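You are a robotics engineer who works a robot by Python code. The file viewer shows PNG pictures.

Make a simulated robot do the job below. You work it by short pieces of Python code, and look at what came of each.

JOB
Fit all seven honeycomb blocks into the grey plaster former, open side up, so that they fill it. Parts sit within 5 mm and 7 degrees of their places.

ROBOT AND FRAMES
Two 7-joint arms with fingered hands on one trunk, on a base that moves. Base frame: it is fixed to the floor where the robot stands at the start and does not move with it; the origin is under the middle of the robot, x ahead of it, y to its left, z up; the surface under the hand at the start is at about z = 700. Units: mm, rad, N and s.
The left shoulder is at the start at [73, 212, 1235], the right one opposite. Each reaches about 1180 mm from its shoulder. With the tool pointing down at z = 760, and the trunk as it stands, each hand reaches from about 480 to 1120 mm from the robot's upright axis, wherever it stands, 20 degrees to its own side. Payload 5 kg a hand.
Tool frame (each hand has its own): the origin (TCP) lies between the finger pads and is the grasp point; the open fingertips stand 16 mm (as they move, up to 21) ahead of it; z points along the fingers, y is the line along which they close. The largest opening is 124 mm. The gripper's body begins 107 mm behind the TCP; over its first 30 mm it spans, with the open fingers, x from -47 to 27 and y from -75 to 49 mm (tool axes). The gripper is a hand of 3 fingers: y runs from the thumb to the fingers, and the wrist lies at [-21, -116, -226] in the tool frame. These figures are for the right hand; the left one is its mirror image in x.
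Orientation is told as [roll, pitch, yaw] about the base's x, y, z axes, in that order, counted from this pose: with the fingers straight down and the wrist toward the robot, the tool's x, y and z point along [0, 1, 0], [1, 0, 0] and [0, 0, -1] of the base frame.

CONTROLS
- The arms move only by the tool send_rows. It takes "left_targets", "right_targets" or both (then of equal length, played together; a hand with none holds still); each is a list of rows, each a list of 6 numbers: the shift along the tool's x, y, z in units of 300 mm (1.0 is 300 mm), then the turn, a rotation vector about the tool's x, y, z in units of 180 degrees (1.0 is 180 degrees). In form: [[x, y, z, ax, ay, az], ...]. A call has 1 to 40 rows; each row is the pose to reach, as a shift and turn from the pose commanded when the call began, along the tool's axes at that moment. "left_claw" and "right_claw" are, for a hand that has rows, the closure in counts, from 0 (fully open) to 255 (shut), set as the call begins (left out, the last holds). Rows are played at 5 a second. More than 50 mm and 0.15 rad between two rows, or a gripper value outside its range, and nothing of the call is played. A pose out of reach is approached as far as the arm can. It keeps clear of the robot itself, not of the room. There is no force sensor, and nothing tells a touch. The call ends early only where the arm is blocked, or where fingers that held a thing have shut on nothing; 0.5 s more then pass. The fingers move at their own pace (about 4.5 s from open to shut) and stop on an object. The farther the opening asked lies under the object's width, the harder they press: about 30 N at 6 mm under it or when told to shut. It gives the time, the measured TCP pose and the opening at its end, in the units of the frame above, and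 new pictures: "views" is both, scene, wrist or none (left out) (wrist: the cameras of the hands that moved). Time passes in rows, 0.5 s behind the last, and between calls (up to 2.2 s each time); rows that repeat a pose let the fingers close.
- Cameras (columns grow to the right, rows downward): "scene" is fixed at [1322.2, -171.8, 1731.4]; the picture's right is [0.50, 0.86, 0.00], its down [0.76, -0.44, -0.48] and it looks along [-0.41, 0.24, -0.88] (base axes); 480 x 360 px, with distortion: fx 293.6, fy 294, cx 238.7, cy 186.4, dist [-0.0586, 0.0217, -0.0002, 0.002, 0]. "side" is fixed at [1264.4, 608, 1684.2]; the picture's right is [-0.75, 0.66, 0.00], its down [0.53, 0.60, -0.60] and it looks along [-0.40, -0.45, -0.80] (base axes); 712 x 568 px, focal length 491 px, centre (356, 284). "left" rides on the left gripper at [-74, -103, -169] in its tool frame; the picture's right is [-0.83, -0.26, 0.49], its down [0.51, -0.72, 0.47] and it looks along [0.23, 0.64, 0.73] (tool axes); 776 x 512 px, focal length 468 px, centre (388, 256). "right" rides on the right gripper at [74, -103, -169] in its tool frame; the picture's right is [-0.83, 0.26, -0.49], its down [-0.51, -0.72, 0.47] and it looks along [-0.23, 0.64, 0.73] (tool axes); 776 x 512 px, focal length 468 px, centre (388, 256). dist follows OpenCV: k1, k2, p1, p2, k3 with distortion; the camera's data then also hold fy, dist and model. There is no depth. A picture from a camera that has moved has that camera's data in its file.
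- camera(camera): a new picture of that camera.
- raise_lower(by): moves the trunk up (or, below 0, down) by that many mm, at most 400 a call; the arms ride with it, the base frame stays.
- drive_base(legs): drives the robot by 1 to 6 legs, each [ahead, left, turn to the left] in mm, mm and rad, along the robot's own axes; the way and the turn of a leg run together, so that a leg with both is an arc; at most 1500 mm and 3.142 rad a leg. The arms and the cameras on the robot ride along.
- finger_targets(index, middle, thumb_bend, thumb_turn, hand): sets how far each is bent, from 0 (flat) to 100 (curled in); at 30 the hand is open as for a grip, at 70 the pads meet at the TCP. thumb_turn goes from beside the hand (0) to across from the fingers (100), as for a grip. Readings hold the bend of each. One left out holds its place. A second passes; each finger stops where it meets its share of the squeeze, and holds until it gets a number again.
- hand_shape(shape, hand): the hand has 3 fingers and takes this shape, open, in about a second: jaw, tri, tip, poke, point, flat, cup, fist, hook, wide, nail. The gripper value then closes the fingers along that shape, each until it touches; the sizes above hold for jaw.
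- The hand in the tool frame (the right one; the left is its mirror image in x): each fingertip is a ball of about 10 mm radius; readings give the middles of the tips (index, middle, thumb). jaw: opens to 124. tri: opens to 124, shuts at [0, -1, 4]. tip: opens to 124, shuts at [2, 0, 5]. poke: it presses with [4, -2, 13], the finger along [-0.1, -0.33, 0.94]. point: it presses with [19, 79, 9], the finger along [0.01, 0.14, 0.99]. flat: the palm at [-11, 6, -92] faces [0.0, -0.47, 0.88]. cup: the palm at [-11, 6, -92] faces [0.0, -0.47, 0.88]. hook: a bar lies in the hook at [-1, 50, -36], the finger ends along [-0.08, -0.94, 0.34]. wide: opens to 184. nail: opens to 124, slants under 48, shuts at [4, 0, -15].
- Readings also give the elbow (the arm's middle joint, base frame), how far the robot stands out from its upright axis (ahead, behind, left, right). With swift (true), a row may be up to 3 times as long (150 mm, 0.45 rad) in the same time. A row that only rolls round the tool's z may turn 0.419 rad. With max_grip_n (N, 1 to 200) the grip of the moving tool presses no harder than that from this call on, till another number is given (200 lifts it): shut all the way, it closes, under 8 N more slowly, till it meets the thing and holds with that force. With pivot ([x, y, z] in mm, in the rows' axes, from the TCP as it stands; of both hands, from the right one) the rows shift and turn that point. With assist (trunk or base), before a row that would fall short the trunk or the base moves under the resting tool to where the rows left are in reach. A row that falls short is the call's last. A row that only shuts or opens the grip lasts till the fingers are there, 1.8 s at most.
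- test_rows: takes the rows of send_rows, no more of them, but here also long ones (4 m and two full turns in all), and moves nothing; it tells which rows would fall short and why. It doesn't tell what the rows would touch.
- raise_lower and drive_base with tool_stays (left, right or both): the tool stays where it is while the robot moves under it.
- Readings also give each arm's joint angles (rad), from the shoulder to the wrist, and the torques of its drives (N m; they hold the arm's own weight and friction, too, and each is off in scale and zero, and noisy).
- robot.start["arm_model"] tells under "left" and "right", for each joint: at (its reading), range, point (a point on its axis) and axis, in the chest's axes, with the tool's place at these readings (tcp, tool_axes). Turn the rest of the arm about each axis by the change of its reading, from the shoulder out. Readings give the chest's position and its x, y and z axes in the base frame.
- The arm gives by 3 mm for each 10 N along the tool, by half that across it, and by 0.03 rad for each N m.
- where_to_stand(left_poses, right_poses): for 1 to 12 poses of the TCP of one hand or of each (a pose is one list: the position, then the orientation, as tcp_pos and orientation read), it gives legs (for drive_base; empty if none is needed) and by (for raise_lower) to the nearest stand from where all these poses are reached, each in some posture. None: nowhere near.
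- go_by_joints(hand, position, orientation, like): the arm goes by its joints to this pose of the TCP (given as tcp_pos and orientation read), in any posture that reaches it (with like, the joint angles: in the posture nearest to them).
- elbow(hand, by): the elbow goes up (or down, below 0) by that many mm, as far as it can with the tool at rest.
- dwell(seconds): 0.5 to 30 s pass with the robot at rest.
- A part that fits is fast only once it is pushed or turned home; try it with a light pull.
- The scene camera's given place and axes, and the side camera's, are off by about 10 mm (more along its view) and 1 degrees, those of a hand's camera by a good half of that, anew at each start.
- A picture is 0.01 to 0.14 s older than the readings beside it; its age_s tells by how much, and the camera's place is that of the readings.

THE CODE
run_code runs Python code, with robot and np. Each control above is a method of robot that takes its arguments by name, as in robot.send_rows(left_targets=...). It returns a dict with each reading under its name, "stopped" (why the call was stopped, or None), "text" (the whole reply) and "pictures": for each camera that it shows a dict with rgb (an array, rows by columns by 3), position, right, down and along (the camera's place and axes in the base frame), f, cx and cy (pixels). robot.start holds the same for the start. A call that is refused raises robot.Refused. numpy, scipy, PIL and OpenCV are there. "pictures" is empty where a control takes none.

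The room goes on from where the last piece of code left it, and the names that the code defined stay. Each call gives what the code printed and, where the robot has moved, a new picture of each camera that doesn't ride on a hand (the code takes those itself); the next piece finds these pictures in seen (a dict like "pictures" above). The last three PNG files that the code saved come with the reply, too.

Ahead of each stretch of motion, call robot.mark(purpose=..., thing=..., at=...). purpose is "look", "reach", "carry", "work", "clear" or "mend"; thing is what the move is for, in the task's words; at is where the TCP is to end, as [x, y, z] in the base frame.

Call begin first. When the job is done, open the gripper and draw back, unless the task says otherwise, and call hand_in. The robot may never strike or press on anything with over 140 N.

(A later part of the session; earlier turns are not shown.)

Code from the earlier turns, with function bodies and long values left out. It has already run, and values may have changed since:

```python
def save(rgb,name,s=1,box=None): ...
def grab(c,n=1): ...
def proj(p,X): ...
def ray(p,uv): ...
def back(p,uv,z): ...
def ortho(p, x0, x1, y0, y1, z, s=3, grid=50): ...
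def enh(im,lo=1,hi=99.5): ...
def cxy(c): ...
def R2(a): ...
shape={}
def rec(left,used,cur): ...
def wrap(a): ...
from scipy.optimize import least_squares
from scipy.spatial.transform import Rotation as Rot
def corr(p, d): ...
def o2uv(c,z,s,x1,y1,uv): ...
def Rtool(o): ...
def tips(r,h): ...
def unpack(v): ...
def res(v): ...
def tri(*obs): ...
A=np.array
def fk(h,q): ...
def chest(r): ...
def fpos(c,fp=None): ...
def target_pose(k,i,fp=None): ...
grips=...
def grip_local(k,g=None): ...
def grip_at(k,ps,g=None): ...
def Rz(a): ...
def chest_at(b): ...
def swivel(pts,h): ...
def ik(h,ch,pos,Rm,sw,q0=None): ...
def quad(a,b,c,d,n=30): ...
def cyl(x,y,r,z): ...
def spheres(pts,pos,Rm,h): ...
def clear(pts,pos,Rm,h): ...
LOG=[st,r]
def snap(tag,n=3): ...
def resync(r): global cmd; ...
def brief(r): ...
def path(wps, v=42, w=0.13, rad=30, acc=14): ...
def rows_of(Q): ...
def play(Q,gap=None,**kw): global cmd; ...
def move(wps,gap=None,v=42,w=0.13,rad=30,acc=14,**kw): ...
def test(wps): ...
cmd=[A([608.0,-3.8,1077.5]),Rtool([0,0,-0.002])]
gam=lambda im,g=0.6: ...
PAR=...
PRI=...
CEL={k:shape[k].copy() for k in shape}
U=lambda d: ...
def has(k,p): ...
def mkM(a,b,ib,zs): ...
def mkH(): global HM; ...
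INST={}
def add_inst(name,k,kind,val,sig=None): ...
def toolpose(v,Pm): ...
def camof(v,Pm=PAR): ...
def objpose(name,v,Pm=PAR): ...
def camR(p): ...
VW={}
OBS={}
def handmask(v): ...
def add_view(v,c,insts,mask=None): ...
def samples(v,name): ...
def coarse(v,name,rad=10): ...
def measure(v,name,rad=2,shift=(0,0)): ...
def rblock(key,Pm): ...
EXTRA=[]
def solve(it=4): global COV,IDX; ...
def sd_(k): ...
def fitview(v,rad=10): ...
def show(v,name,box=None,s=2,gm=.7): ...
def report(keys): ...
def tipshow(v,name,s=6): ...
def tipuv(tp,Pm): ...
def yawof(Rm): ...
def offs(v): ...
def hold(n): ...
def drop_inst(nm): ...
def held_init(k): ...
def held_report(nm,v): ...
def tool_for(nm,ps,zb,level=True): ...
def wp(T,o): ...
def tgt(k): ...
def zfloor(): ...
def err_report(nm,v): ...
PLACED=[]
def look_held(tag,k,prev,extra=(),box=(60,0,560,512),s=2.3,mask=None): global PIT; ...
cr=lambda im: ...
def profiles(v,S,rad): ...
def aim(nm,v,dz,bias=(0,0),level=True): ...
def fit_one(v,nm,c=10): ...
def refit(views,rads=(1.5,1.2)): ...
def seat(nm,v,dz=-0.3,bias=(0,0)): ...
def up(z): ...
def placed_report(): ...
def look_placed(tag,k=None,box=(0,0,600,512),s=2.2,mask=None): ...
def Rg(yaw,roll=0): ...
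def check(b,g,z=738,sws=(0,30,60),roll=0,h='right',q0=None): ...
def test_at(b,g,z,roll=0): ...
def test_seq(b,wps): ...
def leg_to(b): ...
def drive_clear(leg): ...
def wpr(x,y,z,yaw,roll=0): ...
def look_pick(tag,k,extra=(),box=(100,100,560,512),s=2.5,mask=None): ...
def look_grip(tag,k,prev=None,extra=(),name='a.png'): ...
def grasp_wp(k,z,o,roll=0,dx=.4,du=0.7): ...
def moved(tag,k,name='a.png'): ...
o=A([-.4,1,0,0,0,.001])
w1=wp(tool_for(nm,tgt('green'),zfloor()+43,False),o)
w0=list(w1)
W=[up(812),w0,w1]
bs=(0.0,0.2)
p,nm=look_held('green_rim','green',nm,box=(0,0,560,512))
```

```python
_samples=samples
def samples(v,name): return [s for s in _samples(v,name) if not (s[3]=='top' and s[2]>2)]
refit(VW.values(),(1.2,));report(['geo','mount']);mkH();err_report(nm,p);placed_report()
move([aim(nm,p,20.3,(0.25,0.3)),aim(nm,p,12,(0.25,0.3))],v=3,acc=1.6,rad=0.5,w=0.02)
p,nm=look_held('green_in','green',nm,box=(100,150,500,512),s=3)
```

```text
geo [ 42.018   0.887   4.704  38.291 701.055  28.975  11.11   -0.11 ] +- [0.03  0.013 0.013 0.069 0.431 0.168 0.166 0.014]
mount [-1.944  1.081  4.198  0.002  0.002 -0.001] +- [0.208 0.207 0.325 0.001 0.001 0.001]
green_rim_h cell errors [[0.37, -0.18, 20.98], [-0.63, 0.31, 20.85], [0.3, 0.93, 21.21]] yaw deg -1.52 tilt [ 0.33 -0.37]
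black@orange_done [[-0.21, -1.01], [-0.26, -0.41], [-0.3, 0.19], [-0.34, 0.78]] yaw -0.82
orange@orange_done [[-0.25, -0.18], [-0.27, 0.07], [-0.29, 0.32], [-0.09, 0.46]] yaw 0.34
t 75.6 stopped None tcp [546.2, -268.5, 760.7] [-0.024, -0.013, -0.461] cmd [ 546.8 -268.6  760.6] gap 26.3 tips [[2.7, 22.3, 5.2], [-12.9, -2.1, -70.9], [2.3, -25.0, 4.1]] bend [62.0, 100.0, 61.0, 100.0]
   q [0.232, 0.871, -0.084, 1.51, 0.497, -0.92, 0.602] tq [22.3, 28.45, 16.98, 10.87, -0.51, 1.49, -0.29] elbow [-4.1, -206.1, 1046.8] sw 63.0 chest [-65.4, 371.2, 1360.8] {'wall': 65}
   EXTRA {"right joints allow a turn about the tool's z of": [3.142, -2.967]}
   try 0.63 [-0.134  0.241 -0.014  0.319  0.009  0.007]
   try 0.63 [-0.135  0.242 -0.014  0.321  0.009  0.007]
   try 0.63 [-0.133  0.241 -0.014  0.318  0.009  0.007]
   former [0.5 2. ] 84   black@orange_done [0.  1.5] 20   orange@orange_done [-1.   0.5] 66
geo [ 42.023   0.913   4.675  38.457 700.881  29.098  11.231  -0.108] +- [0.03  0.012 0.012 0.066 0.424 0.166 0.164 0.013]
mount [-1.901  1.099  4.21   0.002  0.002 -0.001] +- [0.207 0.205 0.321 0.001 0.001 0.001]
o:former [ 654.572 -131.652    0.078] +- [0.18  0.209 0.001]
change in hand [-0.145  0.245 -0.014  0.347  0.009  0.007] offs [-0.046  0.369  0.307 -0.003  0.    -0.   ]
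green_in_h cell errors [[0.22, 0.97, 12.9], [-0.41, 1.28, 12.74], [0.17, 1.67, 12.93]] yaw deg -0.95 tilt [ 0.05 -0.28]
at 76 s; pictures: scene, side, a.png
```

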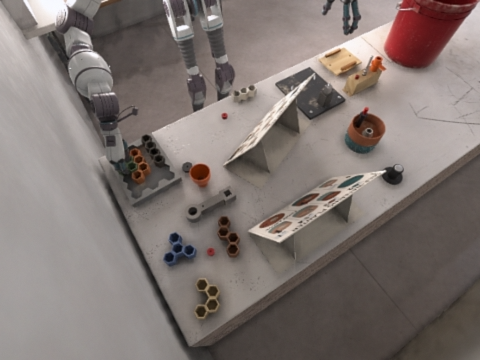

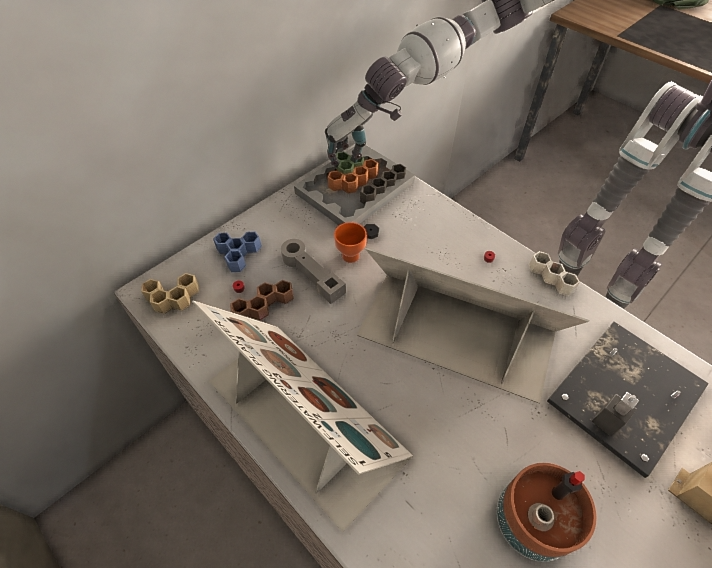

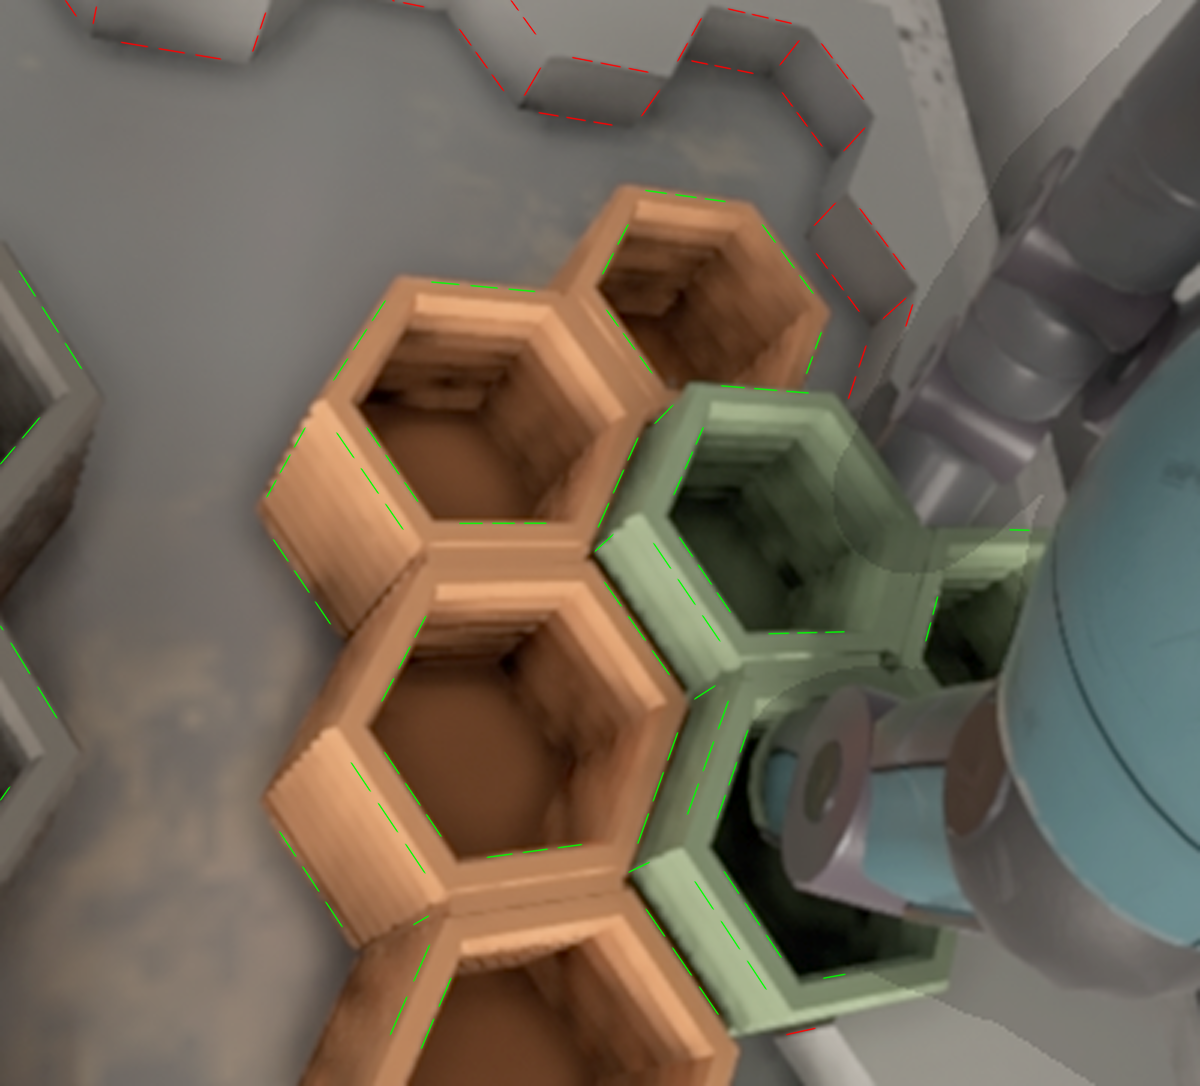

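```python
def samples(v,name): return [s for s in _samples(v,name) if not (s[4]=='top' and s[3]>2)]
refit(VW.values(),(1.2,));report(['geo','mount']);mkH();err_report(nm,p)
move([seat(nm,p,dz=0.3,bias=(-.2,0.1))],v=4,acc=2)
p,nm=look_held('green_down','green',nm,box=(100,150,500,512),s=3)
t,Rm=objpose(nm,p)
if abs(t[2]-zfloor())<2:
    robot.mark(purpose='clear',thing='green honeycomb block',at=[535,-240,830])
    play(hold(1),gap=40)
    move([up(785),[535,-240,830,-0.42]],v=25,acc=6,rad=15)
    p=look_placed('green_done','green')
```

```text
geo [ 42.029   0.939   4.655  38.544 700.834  29.149  11.276  -0.107] +- [0.029 0.013 0.012 0.067 0.424 0.167 0.164 0.013]
mount [-1.896  1.122  4.172  0.002  0.002 -0.001] +- [0.208 0.205 0.321 0.001 0.001 0.001]
green_in_h cell errors [[0.23, 0.99, 12.87], [-0.39, 1.29, 12.69], [0.18, 1.68, 12.88]] yaw deg -0.94 tilt [ 0.03 -0.3 ]
t 76.8 stopped None tcp [545.6, -268.8, 748.6] [-0.024, -0.012, -0.452] cmd [ 546.6 -269.8  748. ] gap 26.3 tips [[2.7, 22.3, 5.2], [-12.9, -2.1, -70.9], [0.9, -24.9, 3.1]] bend [61.0, 100.0, 61.0, 100.0]
   q [0.236, 0.862, -0.093, 1.485, 0.499, -0.894, 0.586] tq [21.83, 28.42, 16.38, 10.52, -0.43, 1.06, -0.42] elbow [-5.1, -199.9, 1043.8] sw 63.0 chest [-65.5, 371.3, 1360.8] {'wall': 65}
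   EXTRA {"right joints allow a turn about the tool's z of": [3.142, -2.443]}
   try 0.96 [-0.095 -0.067  0.008  0.251 -0.001  0.015]
   try 0.96 [-0.094 -0.069  0.008  0.248 -0.001  0.015]
   try 0.89 [-0.525  0.157  0.004  0.673  0.004  0.027]
   former [-1.  1.] 86   black@orange_done [-2.  1.] 20   orange@orange_done [-1.5  0.5] 64
geo [ 42.034   0.973   4.634  38.772 700.626  29.337  11.458  -0.106] +- [0.029 0.012 0.012 0.063 0.418 0.166 0.163 0.012]
mount [-1.865  1.103  4.178  0.002  0.002 -0.001] +- [0.208 0.203 0.318 0.001 0.001 0.001]
o:former [ 654.519 -131.659    0.078] +- [0.177 0.202 0.001]
change in hand [-0.144 -0.042  0.007  0.322 -0.001  0.017] offs [ 0.01   0.887  1.023 -0.004 -0.    -0.004]
green_down_h cell errors [[-0.72, 0.7, 1.22], [-0.75, 0.72, 1.07], [-0.72, 0.73, 1.83]] yaw deg -0.04 tilt [ 0.88 -0.65]
t 78.1 stopped None tcp [546.6, -268.7, 748.7] [-0.024, -0.012, -0.452] cmd [ 546.6 -269.8  748. ] gap 40.5 tips [[1.5, 30.3, 4.5], [-12.5, -4.8, -58.7], [-0.1, -31.4, 3.4]] bend [56.0, 94.0, 57.0, 100.0]
   q [0.236, 0.86, -0.094, 1.484, 0.497, -0.894, 0.586] tq [22.24, 27.78, 16.45, 10.8, -0.31, 1.24, -0.3] elbow [-2.4, -204.0, 1041.1] sw 63.0 chest [-65.6, 371.3, 1360.8] {'wall': 65}
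   EXTRA {"right joints allow a turn about the tool's z of": [3.142, -2.443]}
t 79.9 stopped None tcp [534.7, -239.2, 832.1] [-0.006, 0.001, -0.418] cmd [ 535. -240.  830.] gap 40.2 tips [[1.5, 30.3, 4.5], [-13.1, -4.3, -57.1], [-0.1, -31.4, 3.4]] bend [56.0, 93.0, 57.0, 100.0]
   q [0.176, 0.955, -0.037, 1.682, 0.583, -1.026, 0.634] tq [21.01, 28.87, 17.4, 9.54, -0.38, 1.14, -0.39] elbow [-22.1, -230.1, 1078.3] sw 66.0 chest [-65.4, 370.9, 1361.8] {'wall': 87}
   EXTRA {"right joints allow a turn about the tool's z of": [1.571, -3.316]}
  coarse green_done former [0.5 0. ] 81
  coarse green_done black@green_done [0.5 0.5] 38
  coarse green_done orange@green_done [1.  0.5] 58
  coarse green_done green@green_done [2.5 0. ] 26
geo [ 42.047   0.978   4.633  38.854 700.473  29.459  11.582  -0.111] +- [0.028 0.012 0.011 0.061 0.412 0.164 0.161 0.012]
o:former [ 654.504 -131.739    0.078] +- [0.169 0.19  0.001]
black@green_done [[-0.02, -0.98], [-0.06, -0.32], [-0.11, 0.34], [-0.15, 1.0]] yaw -0.9
orange@green_done [[0.08, 0.77], [0.08, 0.76], [0.08, 0.74], [0.07, 0.73]] yaw -0.02
green@green_done [[0.37, -0.47], [0.48, -0.52], [0.38, -0.59]] yaw 0.17
at 80 s; pictures: scene, side, a.png
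```

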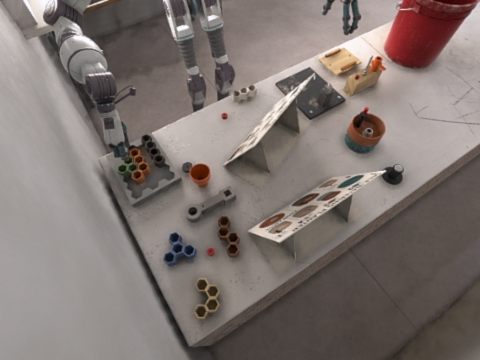

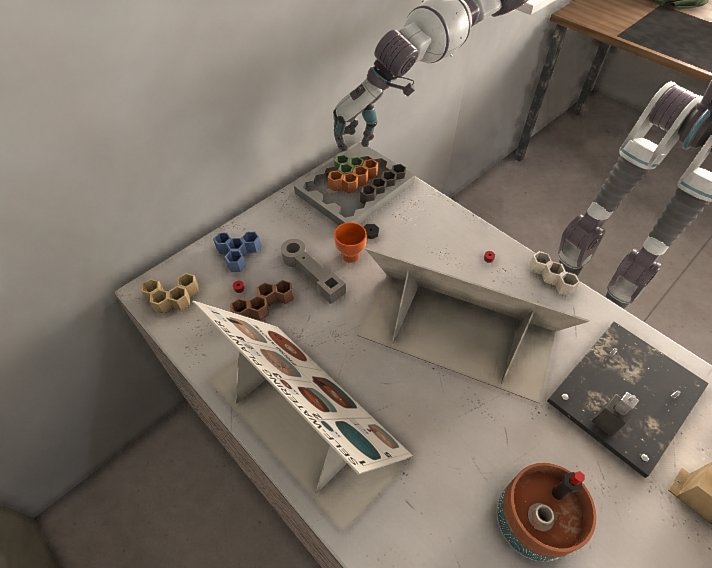

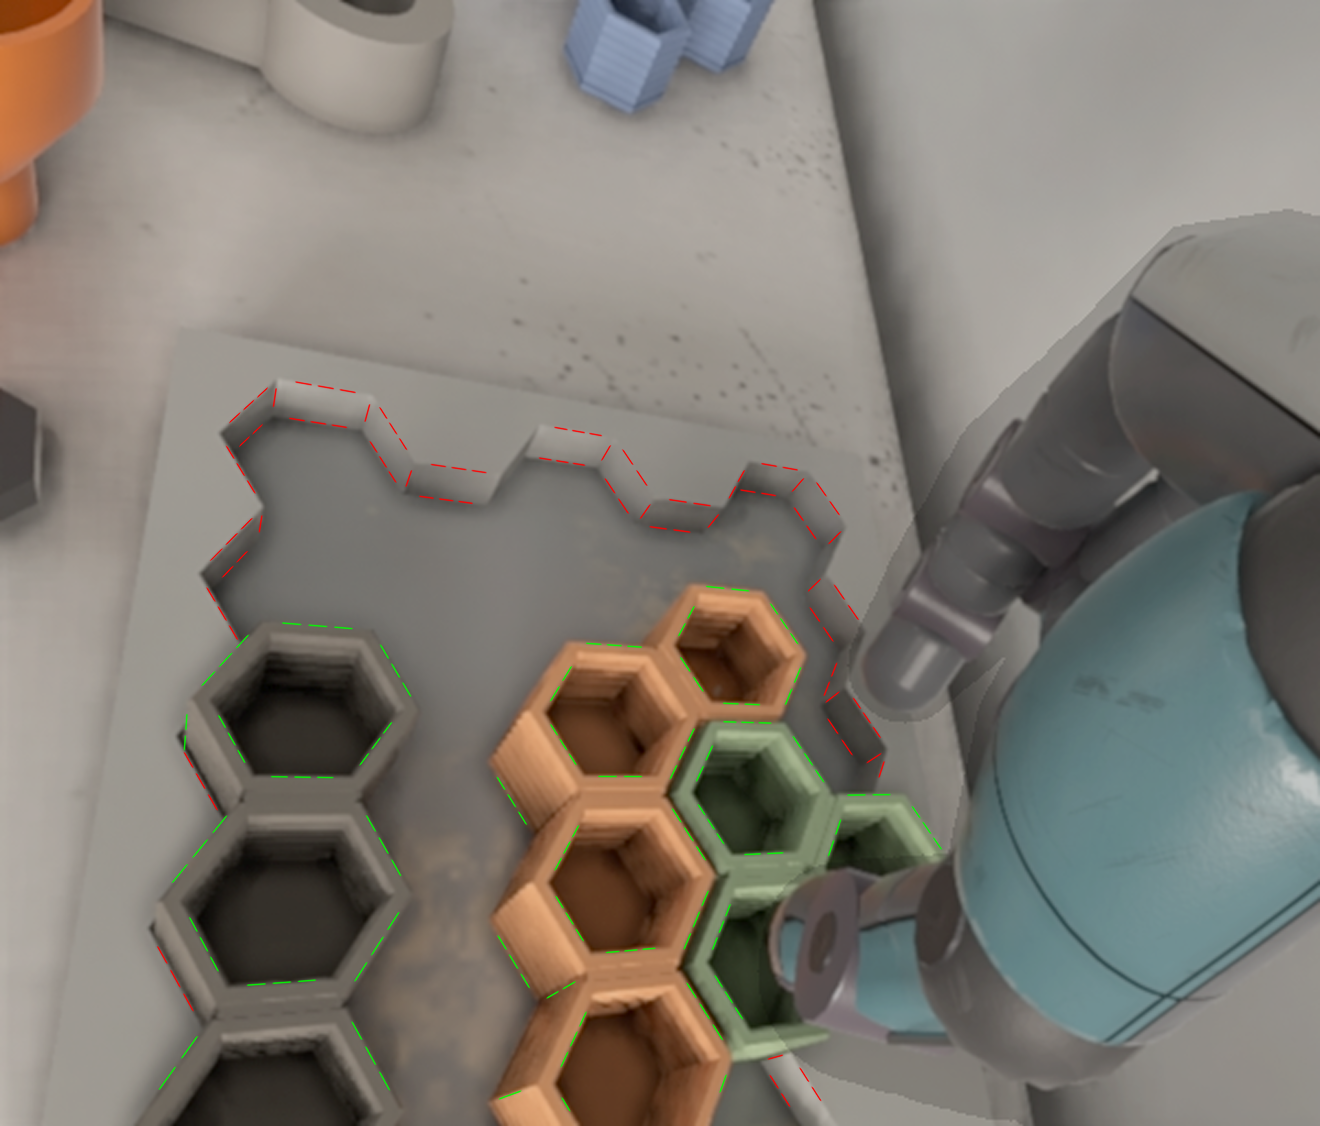

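```python
grips['white']=(1,(4,4),(4,0))
g=grip_at('white',PAR['o:white']);c=grip_at('white',tgt('white'));print(g,c)
b=LOG[-1]['robot x, y, heading']
check(b,g,738,(30,66,90),-.1,q0=A([.3,.5,-.5,1.8,1,-1,-.5]));check(b,c,800,(30,66,90),-.1,q0=A([.3,.8,0,1.5,.5,-1,.3]))
robot.mark(purpose='reach',thing='white honeycomb block',at=[float(g[0]),float(g[1]),738])
o=A([-.5,1,0,0,0,0])
W=[grasp_wp('white',820,o,-.1,du=-.7),grasp_wp('white',768,o,-.1,du=-.7)]
if test(W):
    move(W,gap=57,rad=40,acc=10)
    p=look_pick('white768','white')
    save(grab('side',6)['rgb'],'b.png',10,(510,200,630,310))
```

```text
[404.013 363.82    1.503] [ 623.908 -280.173    0.078]
  sw 30 z 738 [ 0.33  0.39 -0.57  1.9   0.83 -1.27 -0.91] mar 0.62 4 err 0.0 E [ 36.  -6. 913.] W [395. 248. 965.] {}
  sw 66 z 738 [ 0.77  0.7  -1.2   1.9   0.99 -0.85 -0.55] mar 0.62 4 err 0.0 E [ 169. -127. 1034.] W [395. 248. 964.] {}
  sw 90 z 738 [ 1.2   0.73 -1.75  1.9   0.99 -0.55 -0.25] mar 0.62 4 err 0.0 E [ 268. -137. 1142.] W [395. 248. 964.] {}
  sw 30 z 800 [ 0.51  0.59  0.24  1.27  0.68 -1.1  -0.51] mar 0.9 6 err 0.0 E [ 101. -117.  991.] W [ 508. -288. 1026.] {'wall': 37}
  sw 66 z 800 [ 0.52  0.95 -0.3   1.27  1.   -0.81 -0.2 ] mar 1.19 6 err 0.0 E [  75. -225. 1093.] W [ 508. -288. 1026.] {'wall': 33}
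  sw 90 z 800 [ 0.78  1.15 -0.87  1.27  1.19 -0.58 -0.01] mar 1.24 4 err 0.0 E [  94. -268. 1183.] W [ 508. -288. 1026.] {'wall': 16}
every row is in reach
t 84.4 stopped None tcp [404.7, 362.3, 766.5] [-0.1, 0.002, 1.506] cmd [404.9 362.1 768. ] gap 55.3 tips [[0.8, 38.4, 4.8], [-13.1, -4.3, -57.1], [0.3, -39.3, 3.6]] bend [51.0, 93.0, 52.0, 100.0]
   q [0.581, 0.627, -0.915, 1.944, 0.958, -1.061, -0.653] tq [26.22, 5.55, 13.49, 13.36, 0.68, 1.06, -0.27] elbow [116.7, -98.4, 986.6] sw 53.0 chest [-65.4, 371.1, 1361.8] {}
   EXTRA {"right joints allow a turn about the tool's z of": [1.745, -3.665]}
  coarse white768 white [2.5 4.5] 49
o:white [407.512 405.34   -1.633] +- [0.378 0.289 0.002]
offs [-0.497  0.983 -1.312 -0.004  0.002  0.001]
at 84 s; pictures: scene, side, a.png, b.png
```

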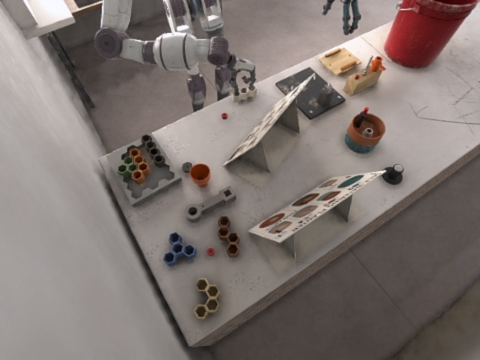

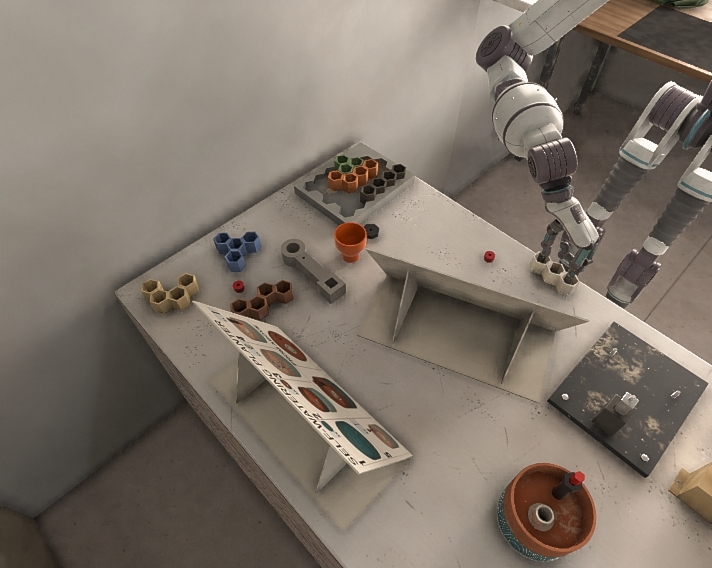

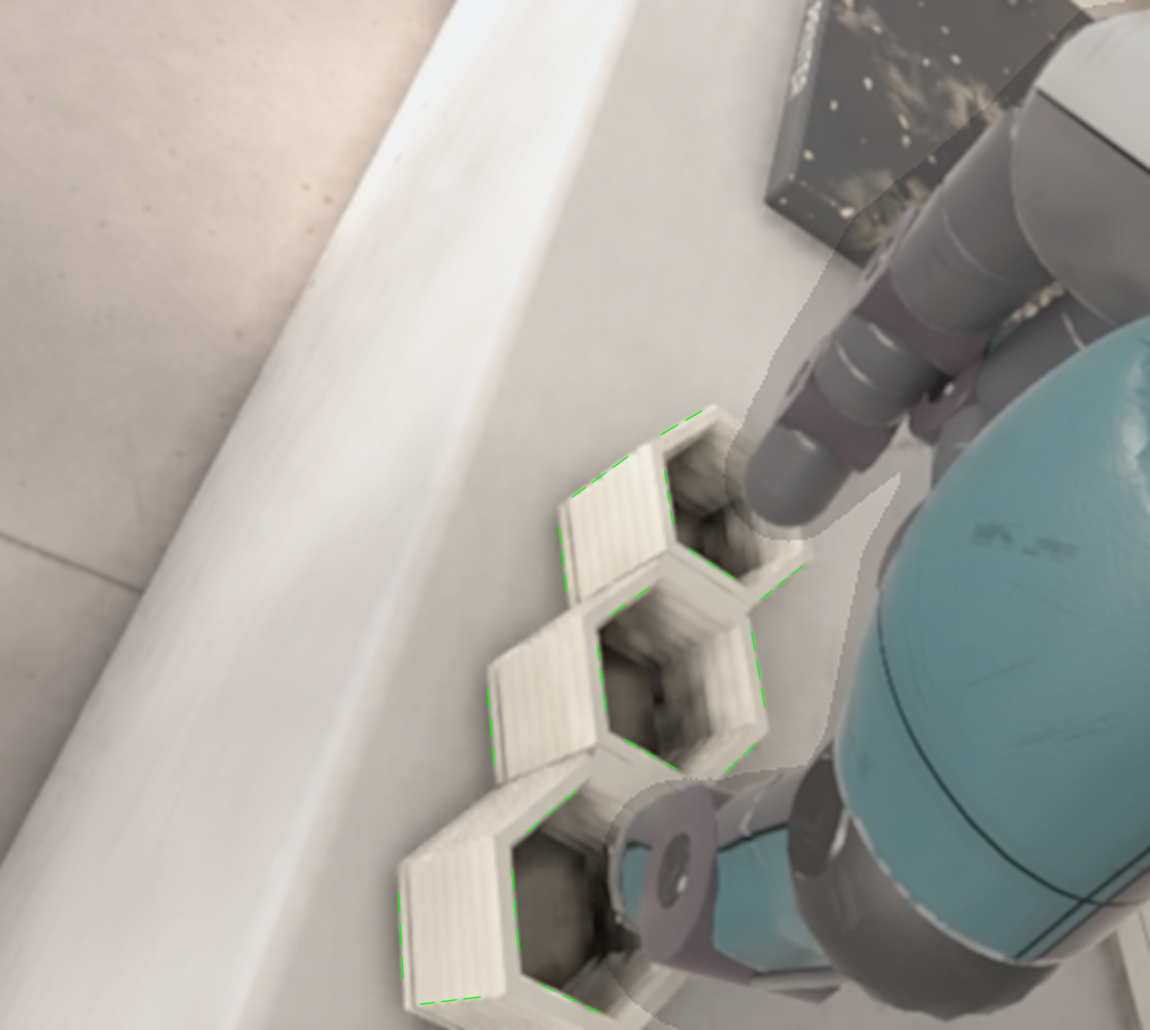

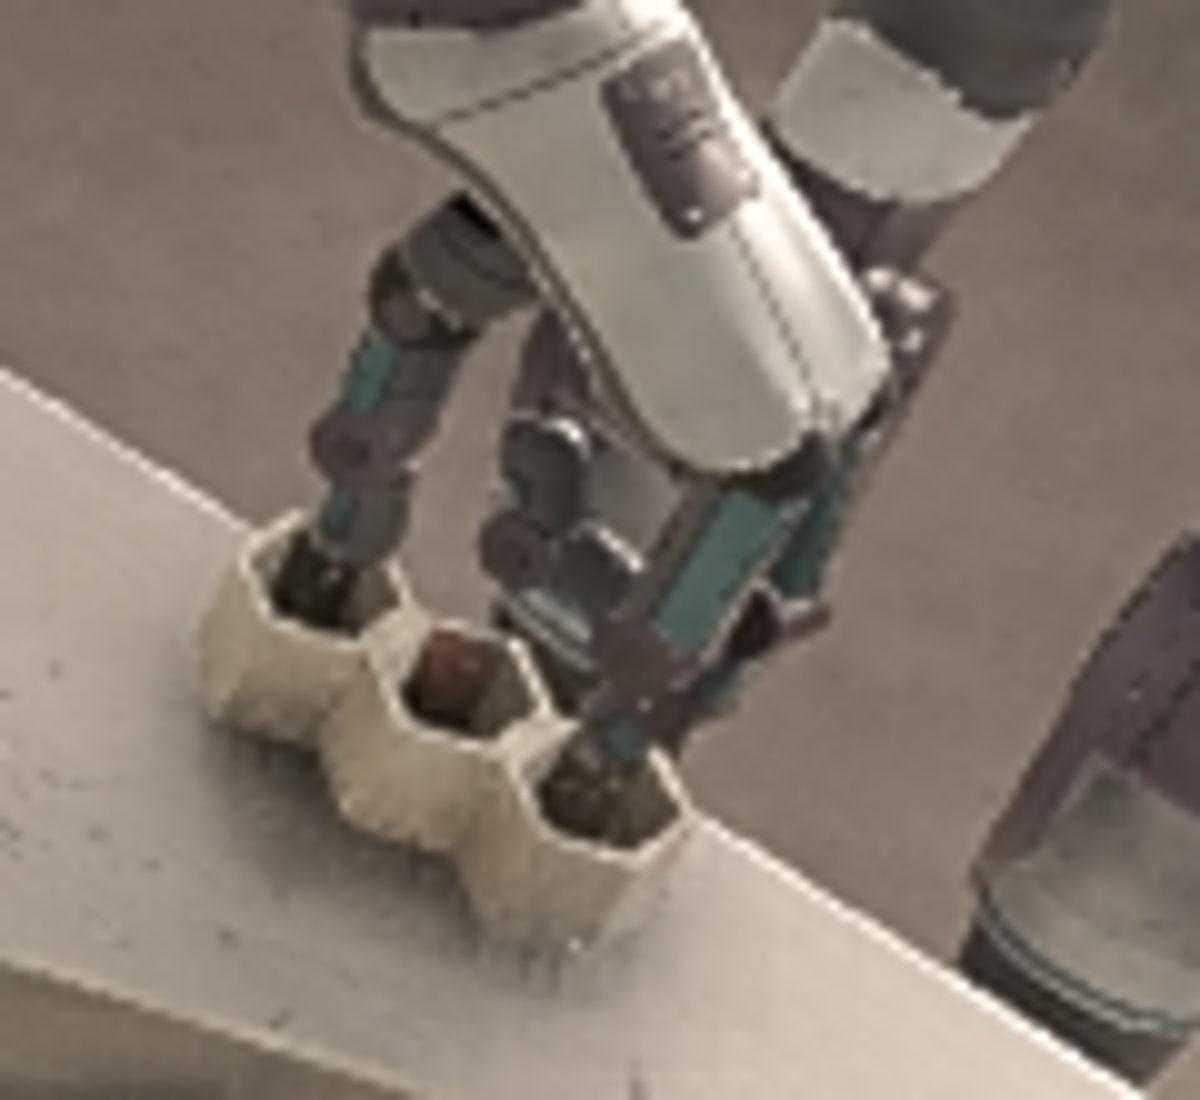

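```python
o=offs(p)
move([grasp_wp('white',752,o,-.1,.6,-1.2),grasp_wp('white',737.3,o,-.1,.6,-1.2)],v=10,acc=4,rad=4)
d=moved('white737','white')
def look_grip(tag,k,prev=None,extra=(),name='a.png'):
    p=snap(tag,6);nm=tag+'_h';add_inst(nm,k,'held',held_init(k));add_view(p,'right',[nm]+list(extra))
    if prev is None:
        t0,R0=objpose(k,p)
        def f(x):
            t,Rm=objpose(nm,p,{**PAR,'o:'+nm:x});return np.r_[t-t0,100*Rot.from_matrix(Rm@R0.T).as_rotvec()]
        x=least_squares(f,held_init(k)).x
    else: x=PAR['o:'+prev]
    add_inst(nm,k,'held',x);fit_one(p,nm,14);held_report(nm,p);show(p,name,(100,100,560,512),2.5);return p,nm
if np.abs(d[:2]).max()<2.5 and abs(LOG[-1]['right_joint torques'][3]-LOG[-2]['right_joint torques'][3])<1.3:
    play(hold(2),gap=0,max_grip_n=20)
    p,nm=look_grip('white_grip','white',name='b.png')
```

```text
t 85.8 stopped None tcp [405.0, 361.8, 738.3] [-0.102, -0.003, 1.504] cmd [405.9 361.2 738.7] gap 55.3 tips [[0.8, 38.4, 4.8], [-13.1, -4.3, -57.1], [0.3, -39.3, 3.6]] bend [51.0, 93.0, 52.0, 100.0]
   q [0.562, 0.618, -0.925, 1.89, 0.96, -1.009, -0.702] tq [24.98, 5.8, 12.81, 13.41, 0.66, 1.18, -0.32] elbow [112.4, -93.4, 982.2] sw 53.0 chest [-65.3, 371.0, 1361.8] {}
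   EXTRA {"right joints allow a turn about the tool's z of": [1.571, -3.665]}
   try 0.62 [-0.142  0.715 -0.001]
   try 0.62 [-0.145  0.716 -0.001]
   try 0.62 [-0.141  0.716 -0.001]
moved [-0.142  0.715 -0.001]
t 87.3 stopped None tcp [405.0, 361.6, 737.9] [-0.102, -0.005, 1.504] cmd [405.9 361.2 738.7] gap 45.5 tips [[1.1, 33.2, 4.7], [-14.0, -4.7, -67.7], [0.2, -32.9, 2.6]] bend [54.0, 99.0, 55.0, 100.0]
   q [0.562, 0.618, -0.925, 1.89, 0.96, -1.007, -0.702] tq [25.39, 5.27, 13.62, 13.74, 0.84, 1.22, -0.31] elbow [112.4, -93.4, 982.2] sw 53.0 chest [-65.4, 370.9, 1361.8] {}
   EXTRA {"right joints allow a turn about the tool's z of": [1.571, -3.665]}
   try 0.62 [-1.224  1.874  0.009  1.825  0.002  0.011]
   try 0.62 [-1.223  1.872  0.009  1.821  0.002  0.011]
   try 0.62 [-1.224  1.872  0.009  1.821  0.003  0.011]
white_grip_h delta [0.226 2.522 0.014 0.464 0.105 0.016] tilt deg [0.18 0.62]
  bottoms [[405.5, 403.9, 701.9], [403.2, 361.9, 702.3], [400.9, 319.9, 702.8]]
at 87 s; pictures: scene, side, a.png, b.png
```

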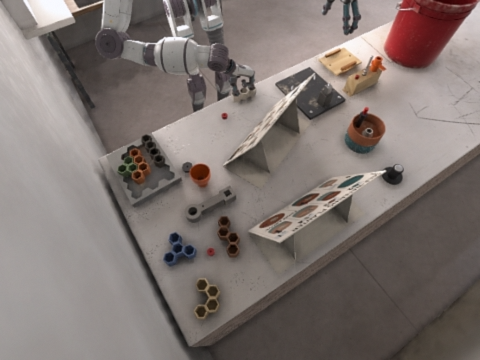

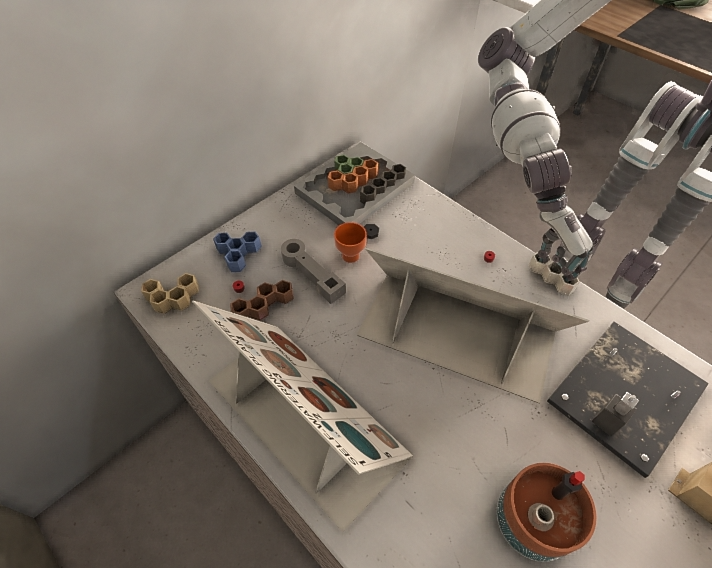

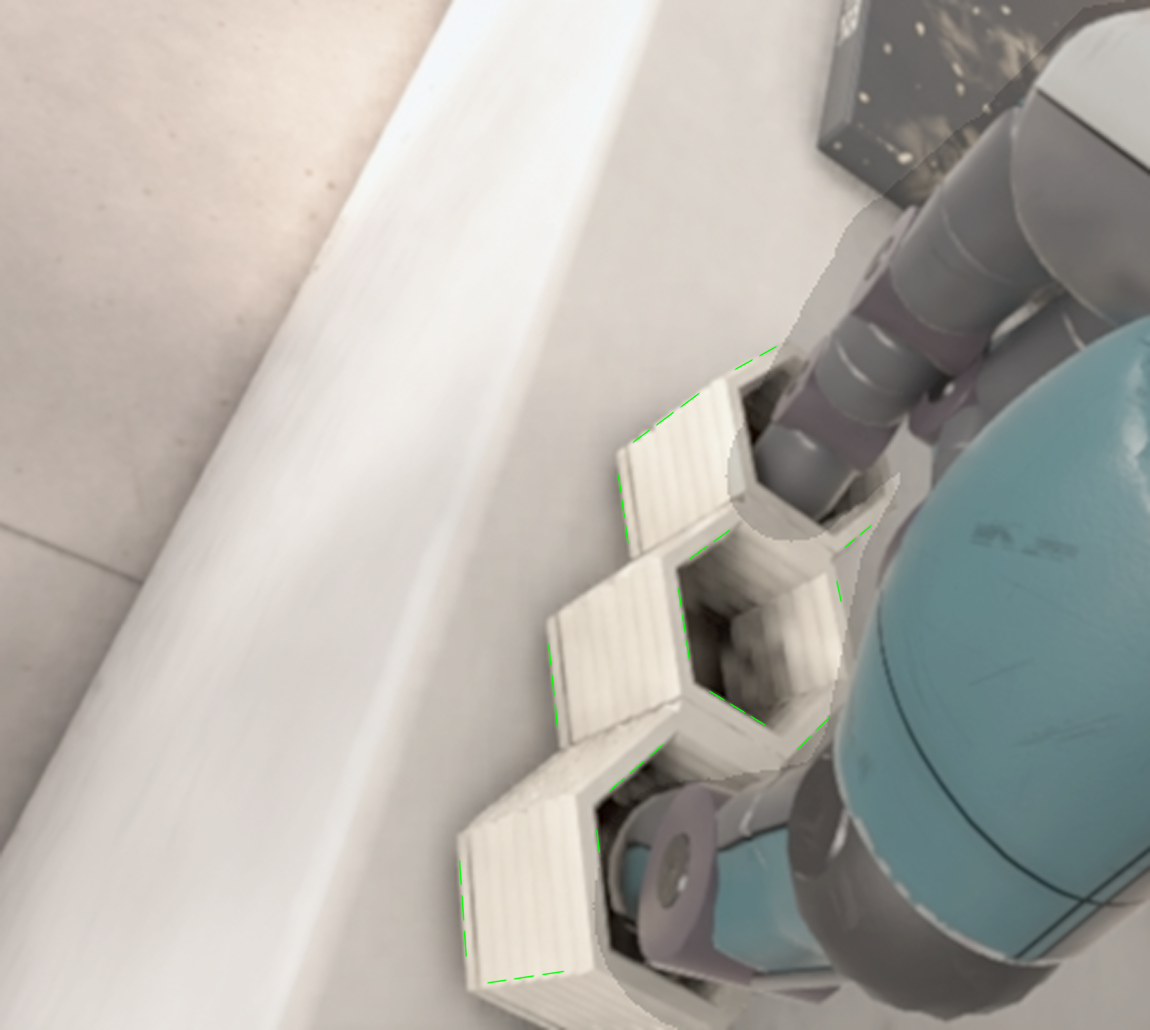

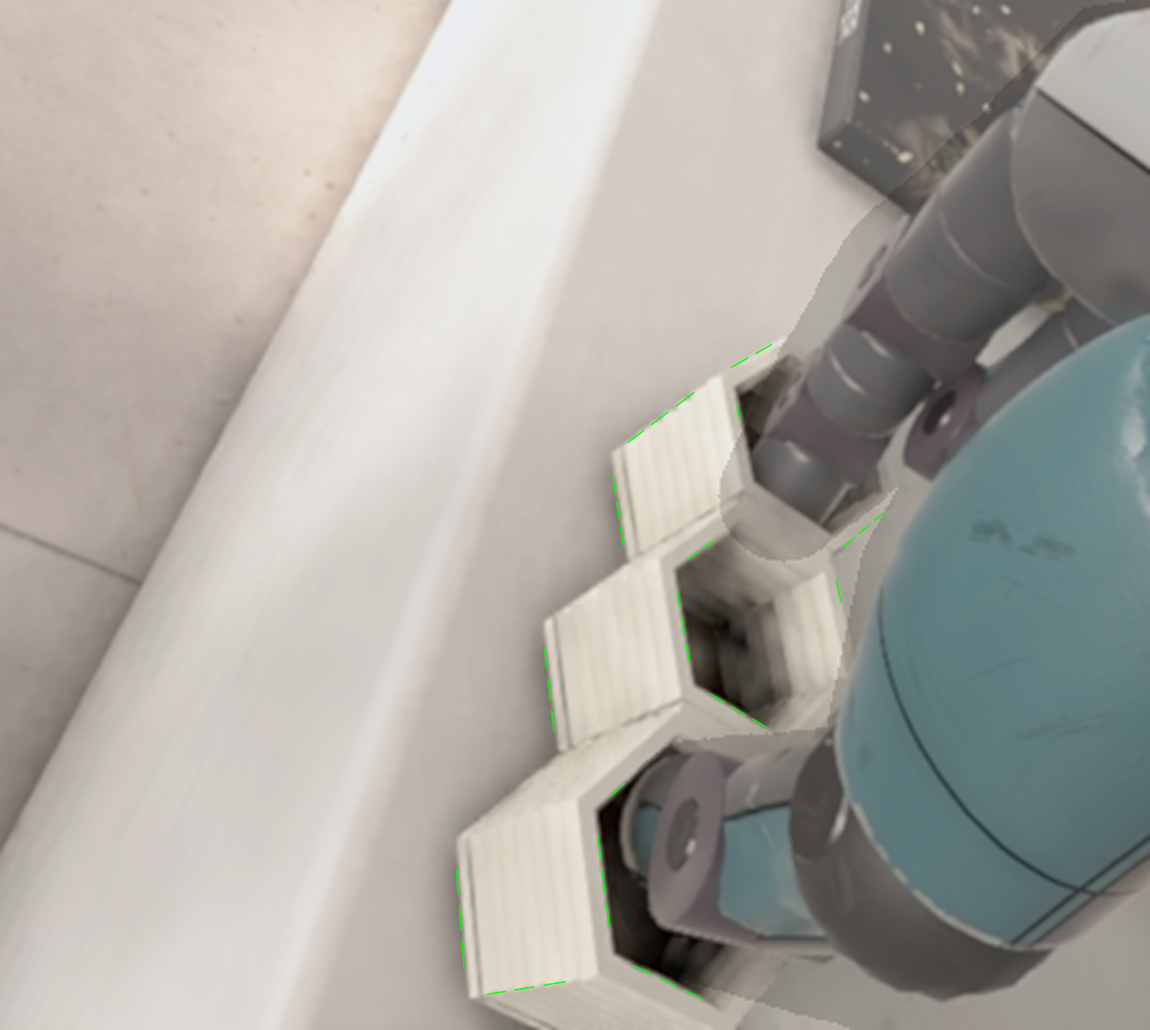

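```python
def geo_of(k,Pm):
    g=Pm['geo']
    if 'app:'+k in Pm: g=g.copy();g[1:3]+=Pm['app:'+k][:2]
    return g
def rblock(key,Pm):
    v=VW[key[0]];M,uv,n,sg,ty=OBS[key];t,Rm=objpose(key[1],v,Pm);k=INST[key[1]][0]
    L=M@(geo_of(k,Pm) if v['c']=='right' else Pm['geo'])
    if k!='former': L[ty=='bot',2]+=Pm['app:'+k][2]
    return ((proj(camof(v,Pm),t+L@Rm.T)-uv)*n).sum(1)/sg
for k in CEL: PAR['app:'+k]=np.zeros(3);PRI['app:'+k]=(np.zeros(3),A([.1,.1,1.5]))
def solve(it=4):
    global COV,IDX
    IDX={};n=0
    for k in PAR: IDX[k]=np.arange(n,n+len(PAR[k]));n+=len(PAR[k])
    for _ in range(it):
        H=np.zeros((n,n));b=np.zeros(n)
        for k in PAR: H[IDX[k],IDX[k]]+=1/PRI[k][1]**2;b[IDX[k]]+=(PAR[k]-PRI[k][0])/PRI[k][1]**2
        B=[((lambda Pm,key=key:rblock(key,Pm)),['geo','app:'+INST[key[1]][0],'o:'+key[1]]+(['mount','v:'+key[0]] if VW[key[0]]['c']=='right' else ['cam:'+VW[key[0]]['c']])) for key in OBS]+EXTRA
        for f,deps in B:
            r=f(PAR);J=[]
            for k in deps:
                for j in range(len(PAR[k])):
                    Q=dict(PAR);Q[k]=PAR[k].copy();Q[k][j]+=1e-5;J.append((f(Q)-r)/1e-5)
            J=A(J).T;w=1/(1+(r/1.5)**2);ix=np.concatenate([IDX[k] for k in deps])
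            H[np.ix_(ix,ix)]+=J.T@(J*w[:,None]);b[ix]+=J.T@(r*w)
        COV=np.linalg.inv(H);d=-COV@b
        for k in PAR: PAR[k]=PAR[k]+d[IDX[k]]
for tg_,k in [('white737','white'),('green737','green')]:
    v=VW[tg_];add_inst(k+'#',k,'table',PAR['o:'+k]);v['insts'].append(k+'#');fit_one(v,k+'#',4)
refit(VW.values(),(1.3,1.2));solve(4);report(['geo','mount']+['app:'+k for k in shape]);placed_report()
for tg_,n2 in [('blackgrip','black_g'),('orange_grip','orange_grip_h'),('green_grip','green_grip_h'),('white_grip',nm)]: held_report(n2,VW[tg_])
v=VW['white737'];add_inst('tmp','white','held',PAR['o:'+nm]);v['insts']=['tmp'];fit_one(v,'tmp',4);held_report('tmp',v);drop_inst('tmp');v['insts']=['white#'];print(PAR['o:white#'])
```

```text
try 0.62 [-0.142  0.715 -0.001]
   try 0.62 [-0.145  0.716 -0.001]
   try 0.62 [-0.141  0.716 -0.001]
   try 0.66 [-0.266  0.388 -0.004]
   try 0.66 [-0.266  0.388 -0.004]
   try 0.66 [-0.266  0.387 -0.004]
geo [ 42.029   0.986   4.656  39.678 699.625  30.167  12.19   -0.077] +- [0.028 0.038 0.042 0.072 0.394 0.16  0.156 0.012]
mount [-1.906  0.788  4.4    0.001  0.002 -0.001] +- [0.201 0.198 0.303 0.001 0.    0.001]
app:orange [-0.029  0.008  1.275] +- [0.04  0.044 0.126]
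app:brown [0.006 0.011 0.389] +- [0.06  0.073 0.347]
app:yellow [-0.046 -0.007  1.718] +- [0.072 0.091 0.353]
app:blue [-0.006 -0.018  1.171] +- [0.059 0.073 0.29 ]
app:black [-0.046  0.018  1.674] +- [0.041 0.044 0.192]
app:green [ 0.052 -0.024  1.008] +- [0.048 0.047 0.234]
app:white [ 0.002 -0.063  0.522] +- [0.048 0.053 0.378]
black@green_done [[-0.27, -0.97], [-0.32, -0.3], [-0.36, 0.37], [-0.41, 1.04]] yaw -0.92
orange@green_done [[-0.14, 1.0], [-0.14, 1.0], [-0.14, 0.99], [-0.14, 0.99]] yaw -0.0
green@green_done [[0.18, -0.19], [0.31, -0.25], [0.19, -0.34]] yaw 0.2
black_g delta [-4.98   0.357  0.059 -3.226  0.003  0.005] tilt deg [-0.18 -0.39]
  bottoms [[557.1, 28.2, 699.5], [520.1, 8.3, 699.3], [483.1, -11.6, 699.0], [446.1, -31.6, 698.8]]
orange_grip_h delta [1.397 1.476 0.049 0.365 0.023 0.003] tilt deg [-0.47  0.12]
  bottoms [[1063.9, 528.4, 701.1], [1022.1, 524.3, 700.8], [980.3, 520.2, 700.4], [955.8, 554.3, 700.2]]
green_grip_h delta [ 1.583  0.909  0.03  -0.897  0.003  0.006] tilt deg [ 0.35 -0.2 ]
  bottoms [[467.7, 149.2, 700.3], [473.1, 107.5, 700.2], [434.3, 123.7, 700.5]]
white_grip_h delta [ 0.031  2.596  0.01  -0.108  0.112  0.024] tilt deg [0.63 1.07]
  bottoms [[405.1, 403.4, 701.0], [402.7, 361.4, 701.8], [400.2, 319.5, 702.6]]
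   try 0.67 [ 0.311 -1.096 -0.016 -0.393  0.003 -0.006]
   try 0.68 [ 0.299 -1.139 -0.017 -0.485  0.005 -0.003]
   try 0.62 [ 0.934 -1.622 -0.018 -2.43   0.039  0.049]
tmp delta [ 0.33   1.456 -0.007 -0.593  0.117  0.022] tilt deg [0.96 0.99]
  bottoms [[406.1, 403.9, 700.5], [402.9, 361.9, 701.3], [399.8, 320.0, 702.1]]
[406.981 405.729  -1.631]
at 87 s; pictures: none, as the robot has not moved
```

```python
PRI['geo']=(A([42,1,4.65,40,700,30,12,0]),A([.01,.03,.1,.03,.2,.05,.05,.1]));solve(6);mkH();PIT=42.0
def in_hand_of(k,v,nm):
    t0,R0=objpose(k,v)
    def f(x):
        t,Rm=objpose(nm,v,{**PAR,'o:'+nm:x});return np.r_[t-t0,100*Rot.from_matrix(Rm@R0.T).as_rotvec()]
    return least_squares(f,PAR['o:'+nm]).x
x=in_hand_of('white#',p,nm);add_inst(nm,'white','held',x,[3,3,.05,.4,.01,.008]);fit_one(p,nm,5);held_report(nm,p)
def look_held(tag,k,prev,extra=(),box=(0,0,560,512),s=2.3,mask=None,sig=(3,3,.06,.6,.04,.02)):
    p=snap(tag,8);nm=tag+'_h';add_inst(nm,k,'held',PAR['o:'+prev],sig);add_view(p,'right',['former',nm]+PLACED+list(extra),mask)
    fit_one(p,nm)
    for n2 in p['insts']:
        if n2!=nm:
            sh=coarse(p,n2,5);measure(p,n2,2.5,sh)
            if (tag,n2) in OBS: print('  ',n2,sh,len(OBS[tag,n2][0]),end='')
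    print();solve(4);refit([p])
    print('change in hand',PAR['o:'+nm]-PAR['o:'+prev],'sd',sd_('o:'+nm),'offs',offs(p));err_report(nm,p)
    print('  med',{k[1]:np.median(np.abs(rblock(k,PAR))).round(2) for k in OBS if k[0]==tag})
    show(p,'a.png',box,s);return p,nm
o=A([0,.6,0,0,0,.001])
w1=wp(tool_for(nm,tgt('white'),zfloor()+46),o);w0=list(w1);w0[2]=815
robot.mark(purpose='carry',thing='white honeycomb block',at=[float(w1[0]),float(w1[1]),749])
W=[up(815),w0,w1]
if test(W):
    move(W,v=40,acc=7,rad=30,w=.11)
    p,nm=look_held('white_hover','white',nm);placed_report()
```

```text
try 0.68 [-1.66   1.325  0.004  1.738  0.01   0.019]
   try 0.7 [-1.657  1.324  0.004  1.668  0.011  0.021]
   try 0.68 [-1.658  1.327  0.004  1.728  0.01   0.02 ]
white_grip_h delta [-0.004  2.688  0.01  -0.266  0.114  0.026] tilt deg [0.73 1.14]
  bottoms [[404.9, 403.3, 700.8], [402.5, 361.3, 701.6], [400.1, 319.4, 702.5]]
every row is in reach
t 92.6 stopped None tcp [624.2, -281.9, 795.8] [-0.117, -0.028, 0.075] cmd [ 624.2 -283.   794.7] gap 45.2 tips [[1.1, 33.2, 4.7], [-13.6, -3.8, -70.9], [1.0, -32.8, 3.5]] bend [54.0, 100.0, 56.0, 100.0]
   q [0.522, 0.974, -0.353, 1.274, 1.004, -0.744, -0.161] tq [28.86, 30.04, 17.91, 9.06, 0.16, 1.67, -0.27] elbow [68.0, -229.8, 1101.7] sw 69.0 chest [-65.5, 370.8, 1361.9] {'wall': 33}
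   EXTRA {"right joints allow a turn about the tool's z of": [2.967, -1.396]}
   try 0.63 [ 0.137 -0.426 -0.011 -0.302  0.003 -0.01 ]
   try 0.63 [ 0.125 -0.427 -0.012 -0.291  0.003 -0.009]
   try 0.63 [ 0.126 -0.425 -0.012 -0.29   0.003 -0.009]
   former [ 1.  -0.5] 55   black@green_done [3.5 1. ] 8   orange@green_done [ 1.5 -0.5] 39   green@green_done [2. 0.] 11
change in hand [-0.32  -0.257 -0.017  0.256  0.01   0.003] sd [0.243 0.189 0.003 0.318 0.004 0.005] offs [ 0.542  1.542  1.122 -0.004 -0.003  0.005]
white_hover_h cell errors [[1.03, 0.73, 47.24], [1.01, 1.03, 46.78], [0.99, 1.33, 46.32]] yaw deg -0.41 tilt [-0.62 -0.02]
  med {'white_hover_h': np.float64(0.31), 'former': np.float64(0.43), 'black@green_done': np.float64(0.97), 'orange@green_done': np.float64(0.53), 'green@green_done': np.float64(0.22)}
black@green_done [[-0.5, -0.95], [-0.54, -0.34], [-0.58, 0.27], [-0.63, 0.88]] yaw -0.84
orange@green_done [[-0.35, 0.93], [-0.35, 0.95], [-0.35, 0.96], [-0.34, 0.97]] yaw 0.02
green@green_done [[-0.02, -0.31], [0.07, -0.35], [-0.01, -0.4]] yaw 0.13
at 93 s; pictures: scene, side, a.png
```

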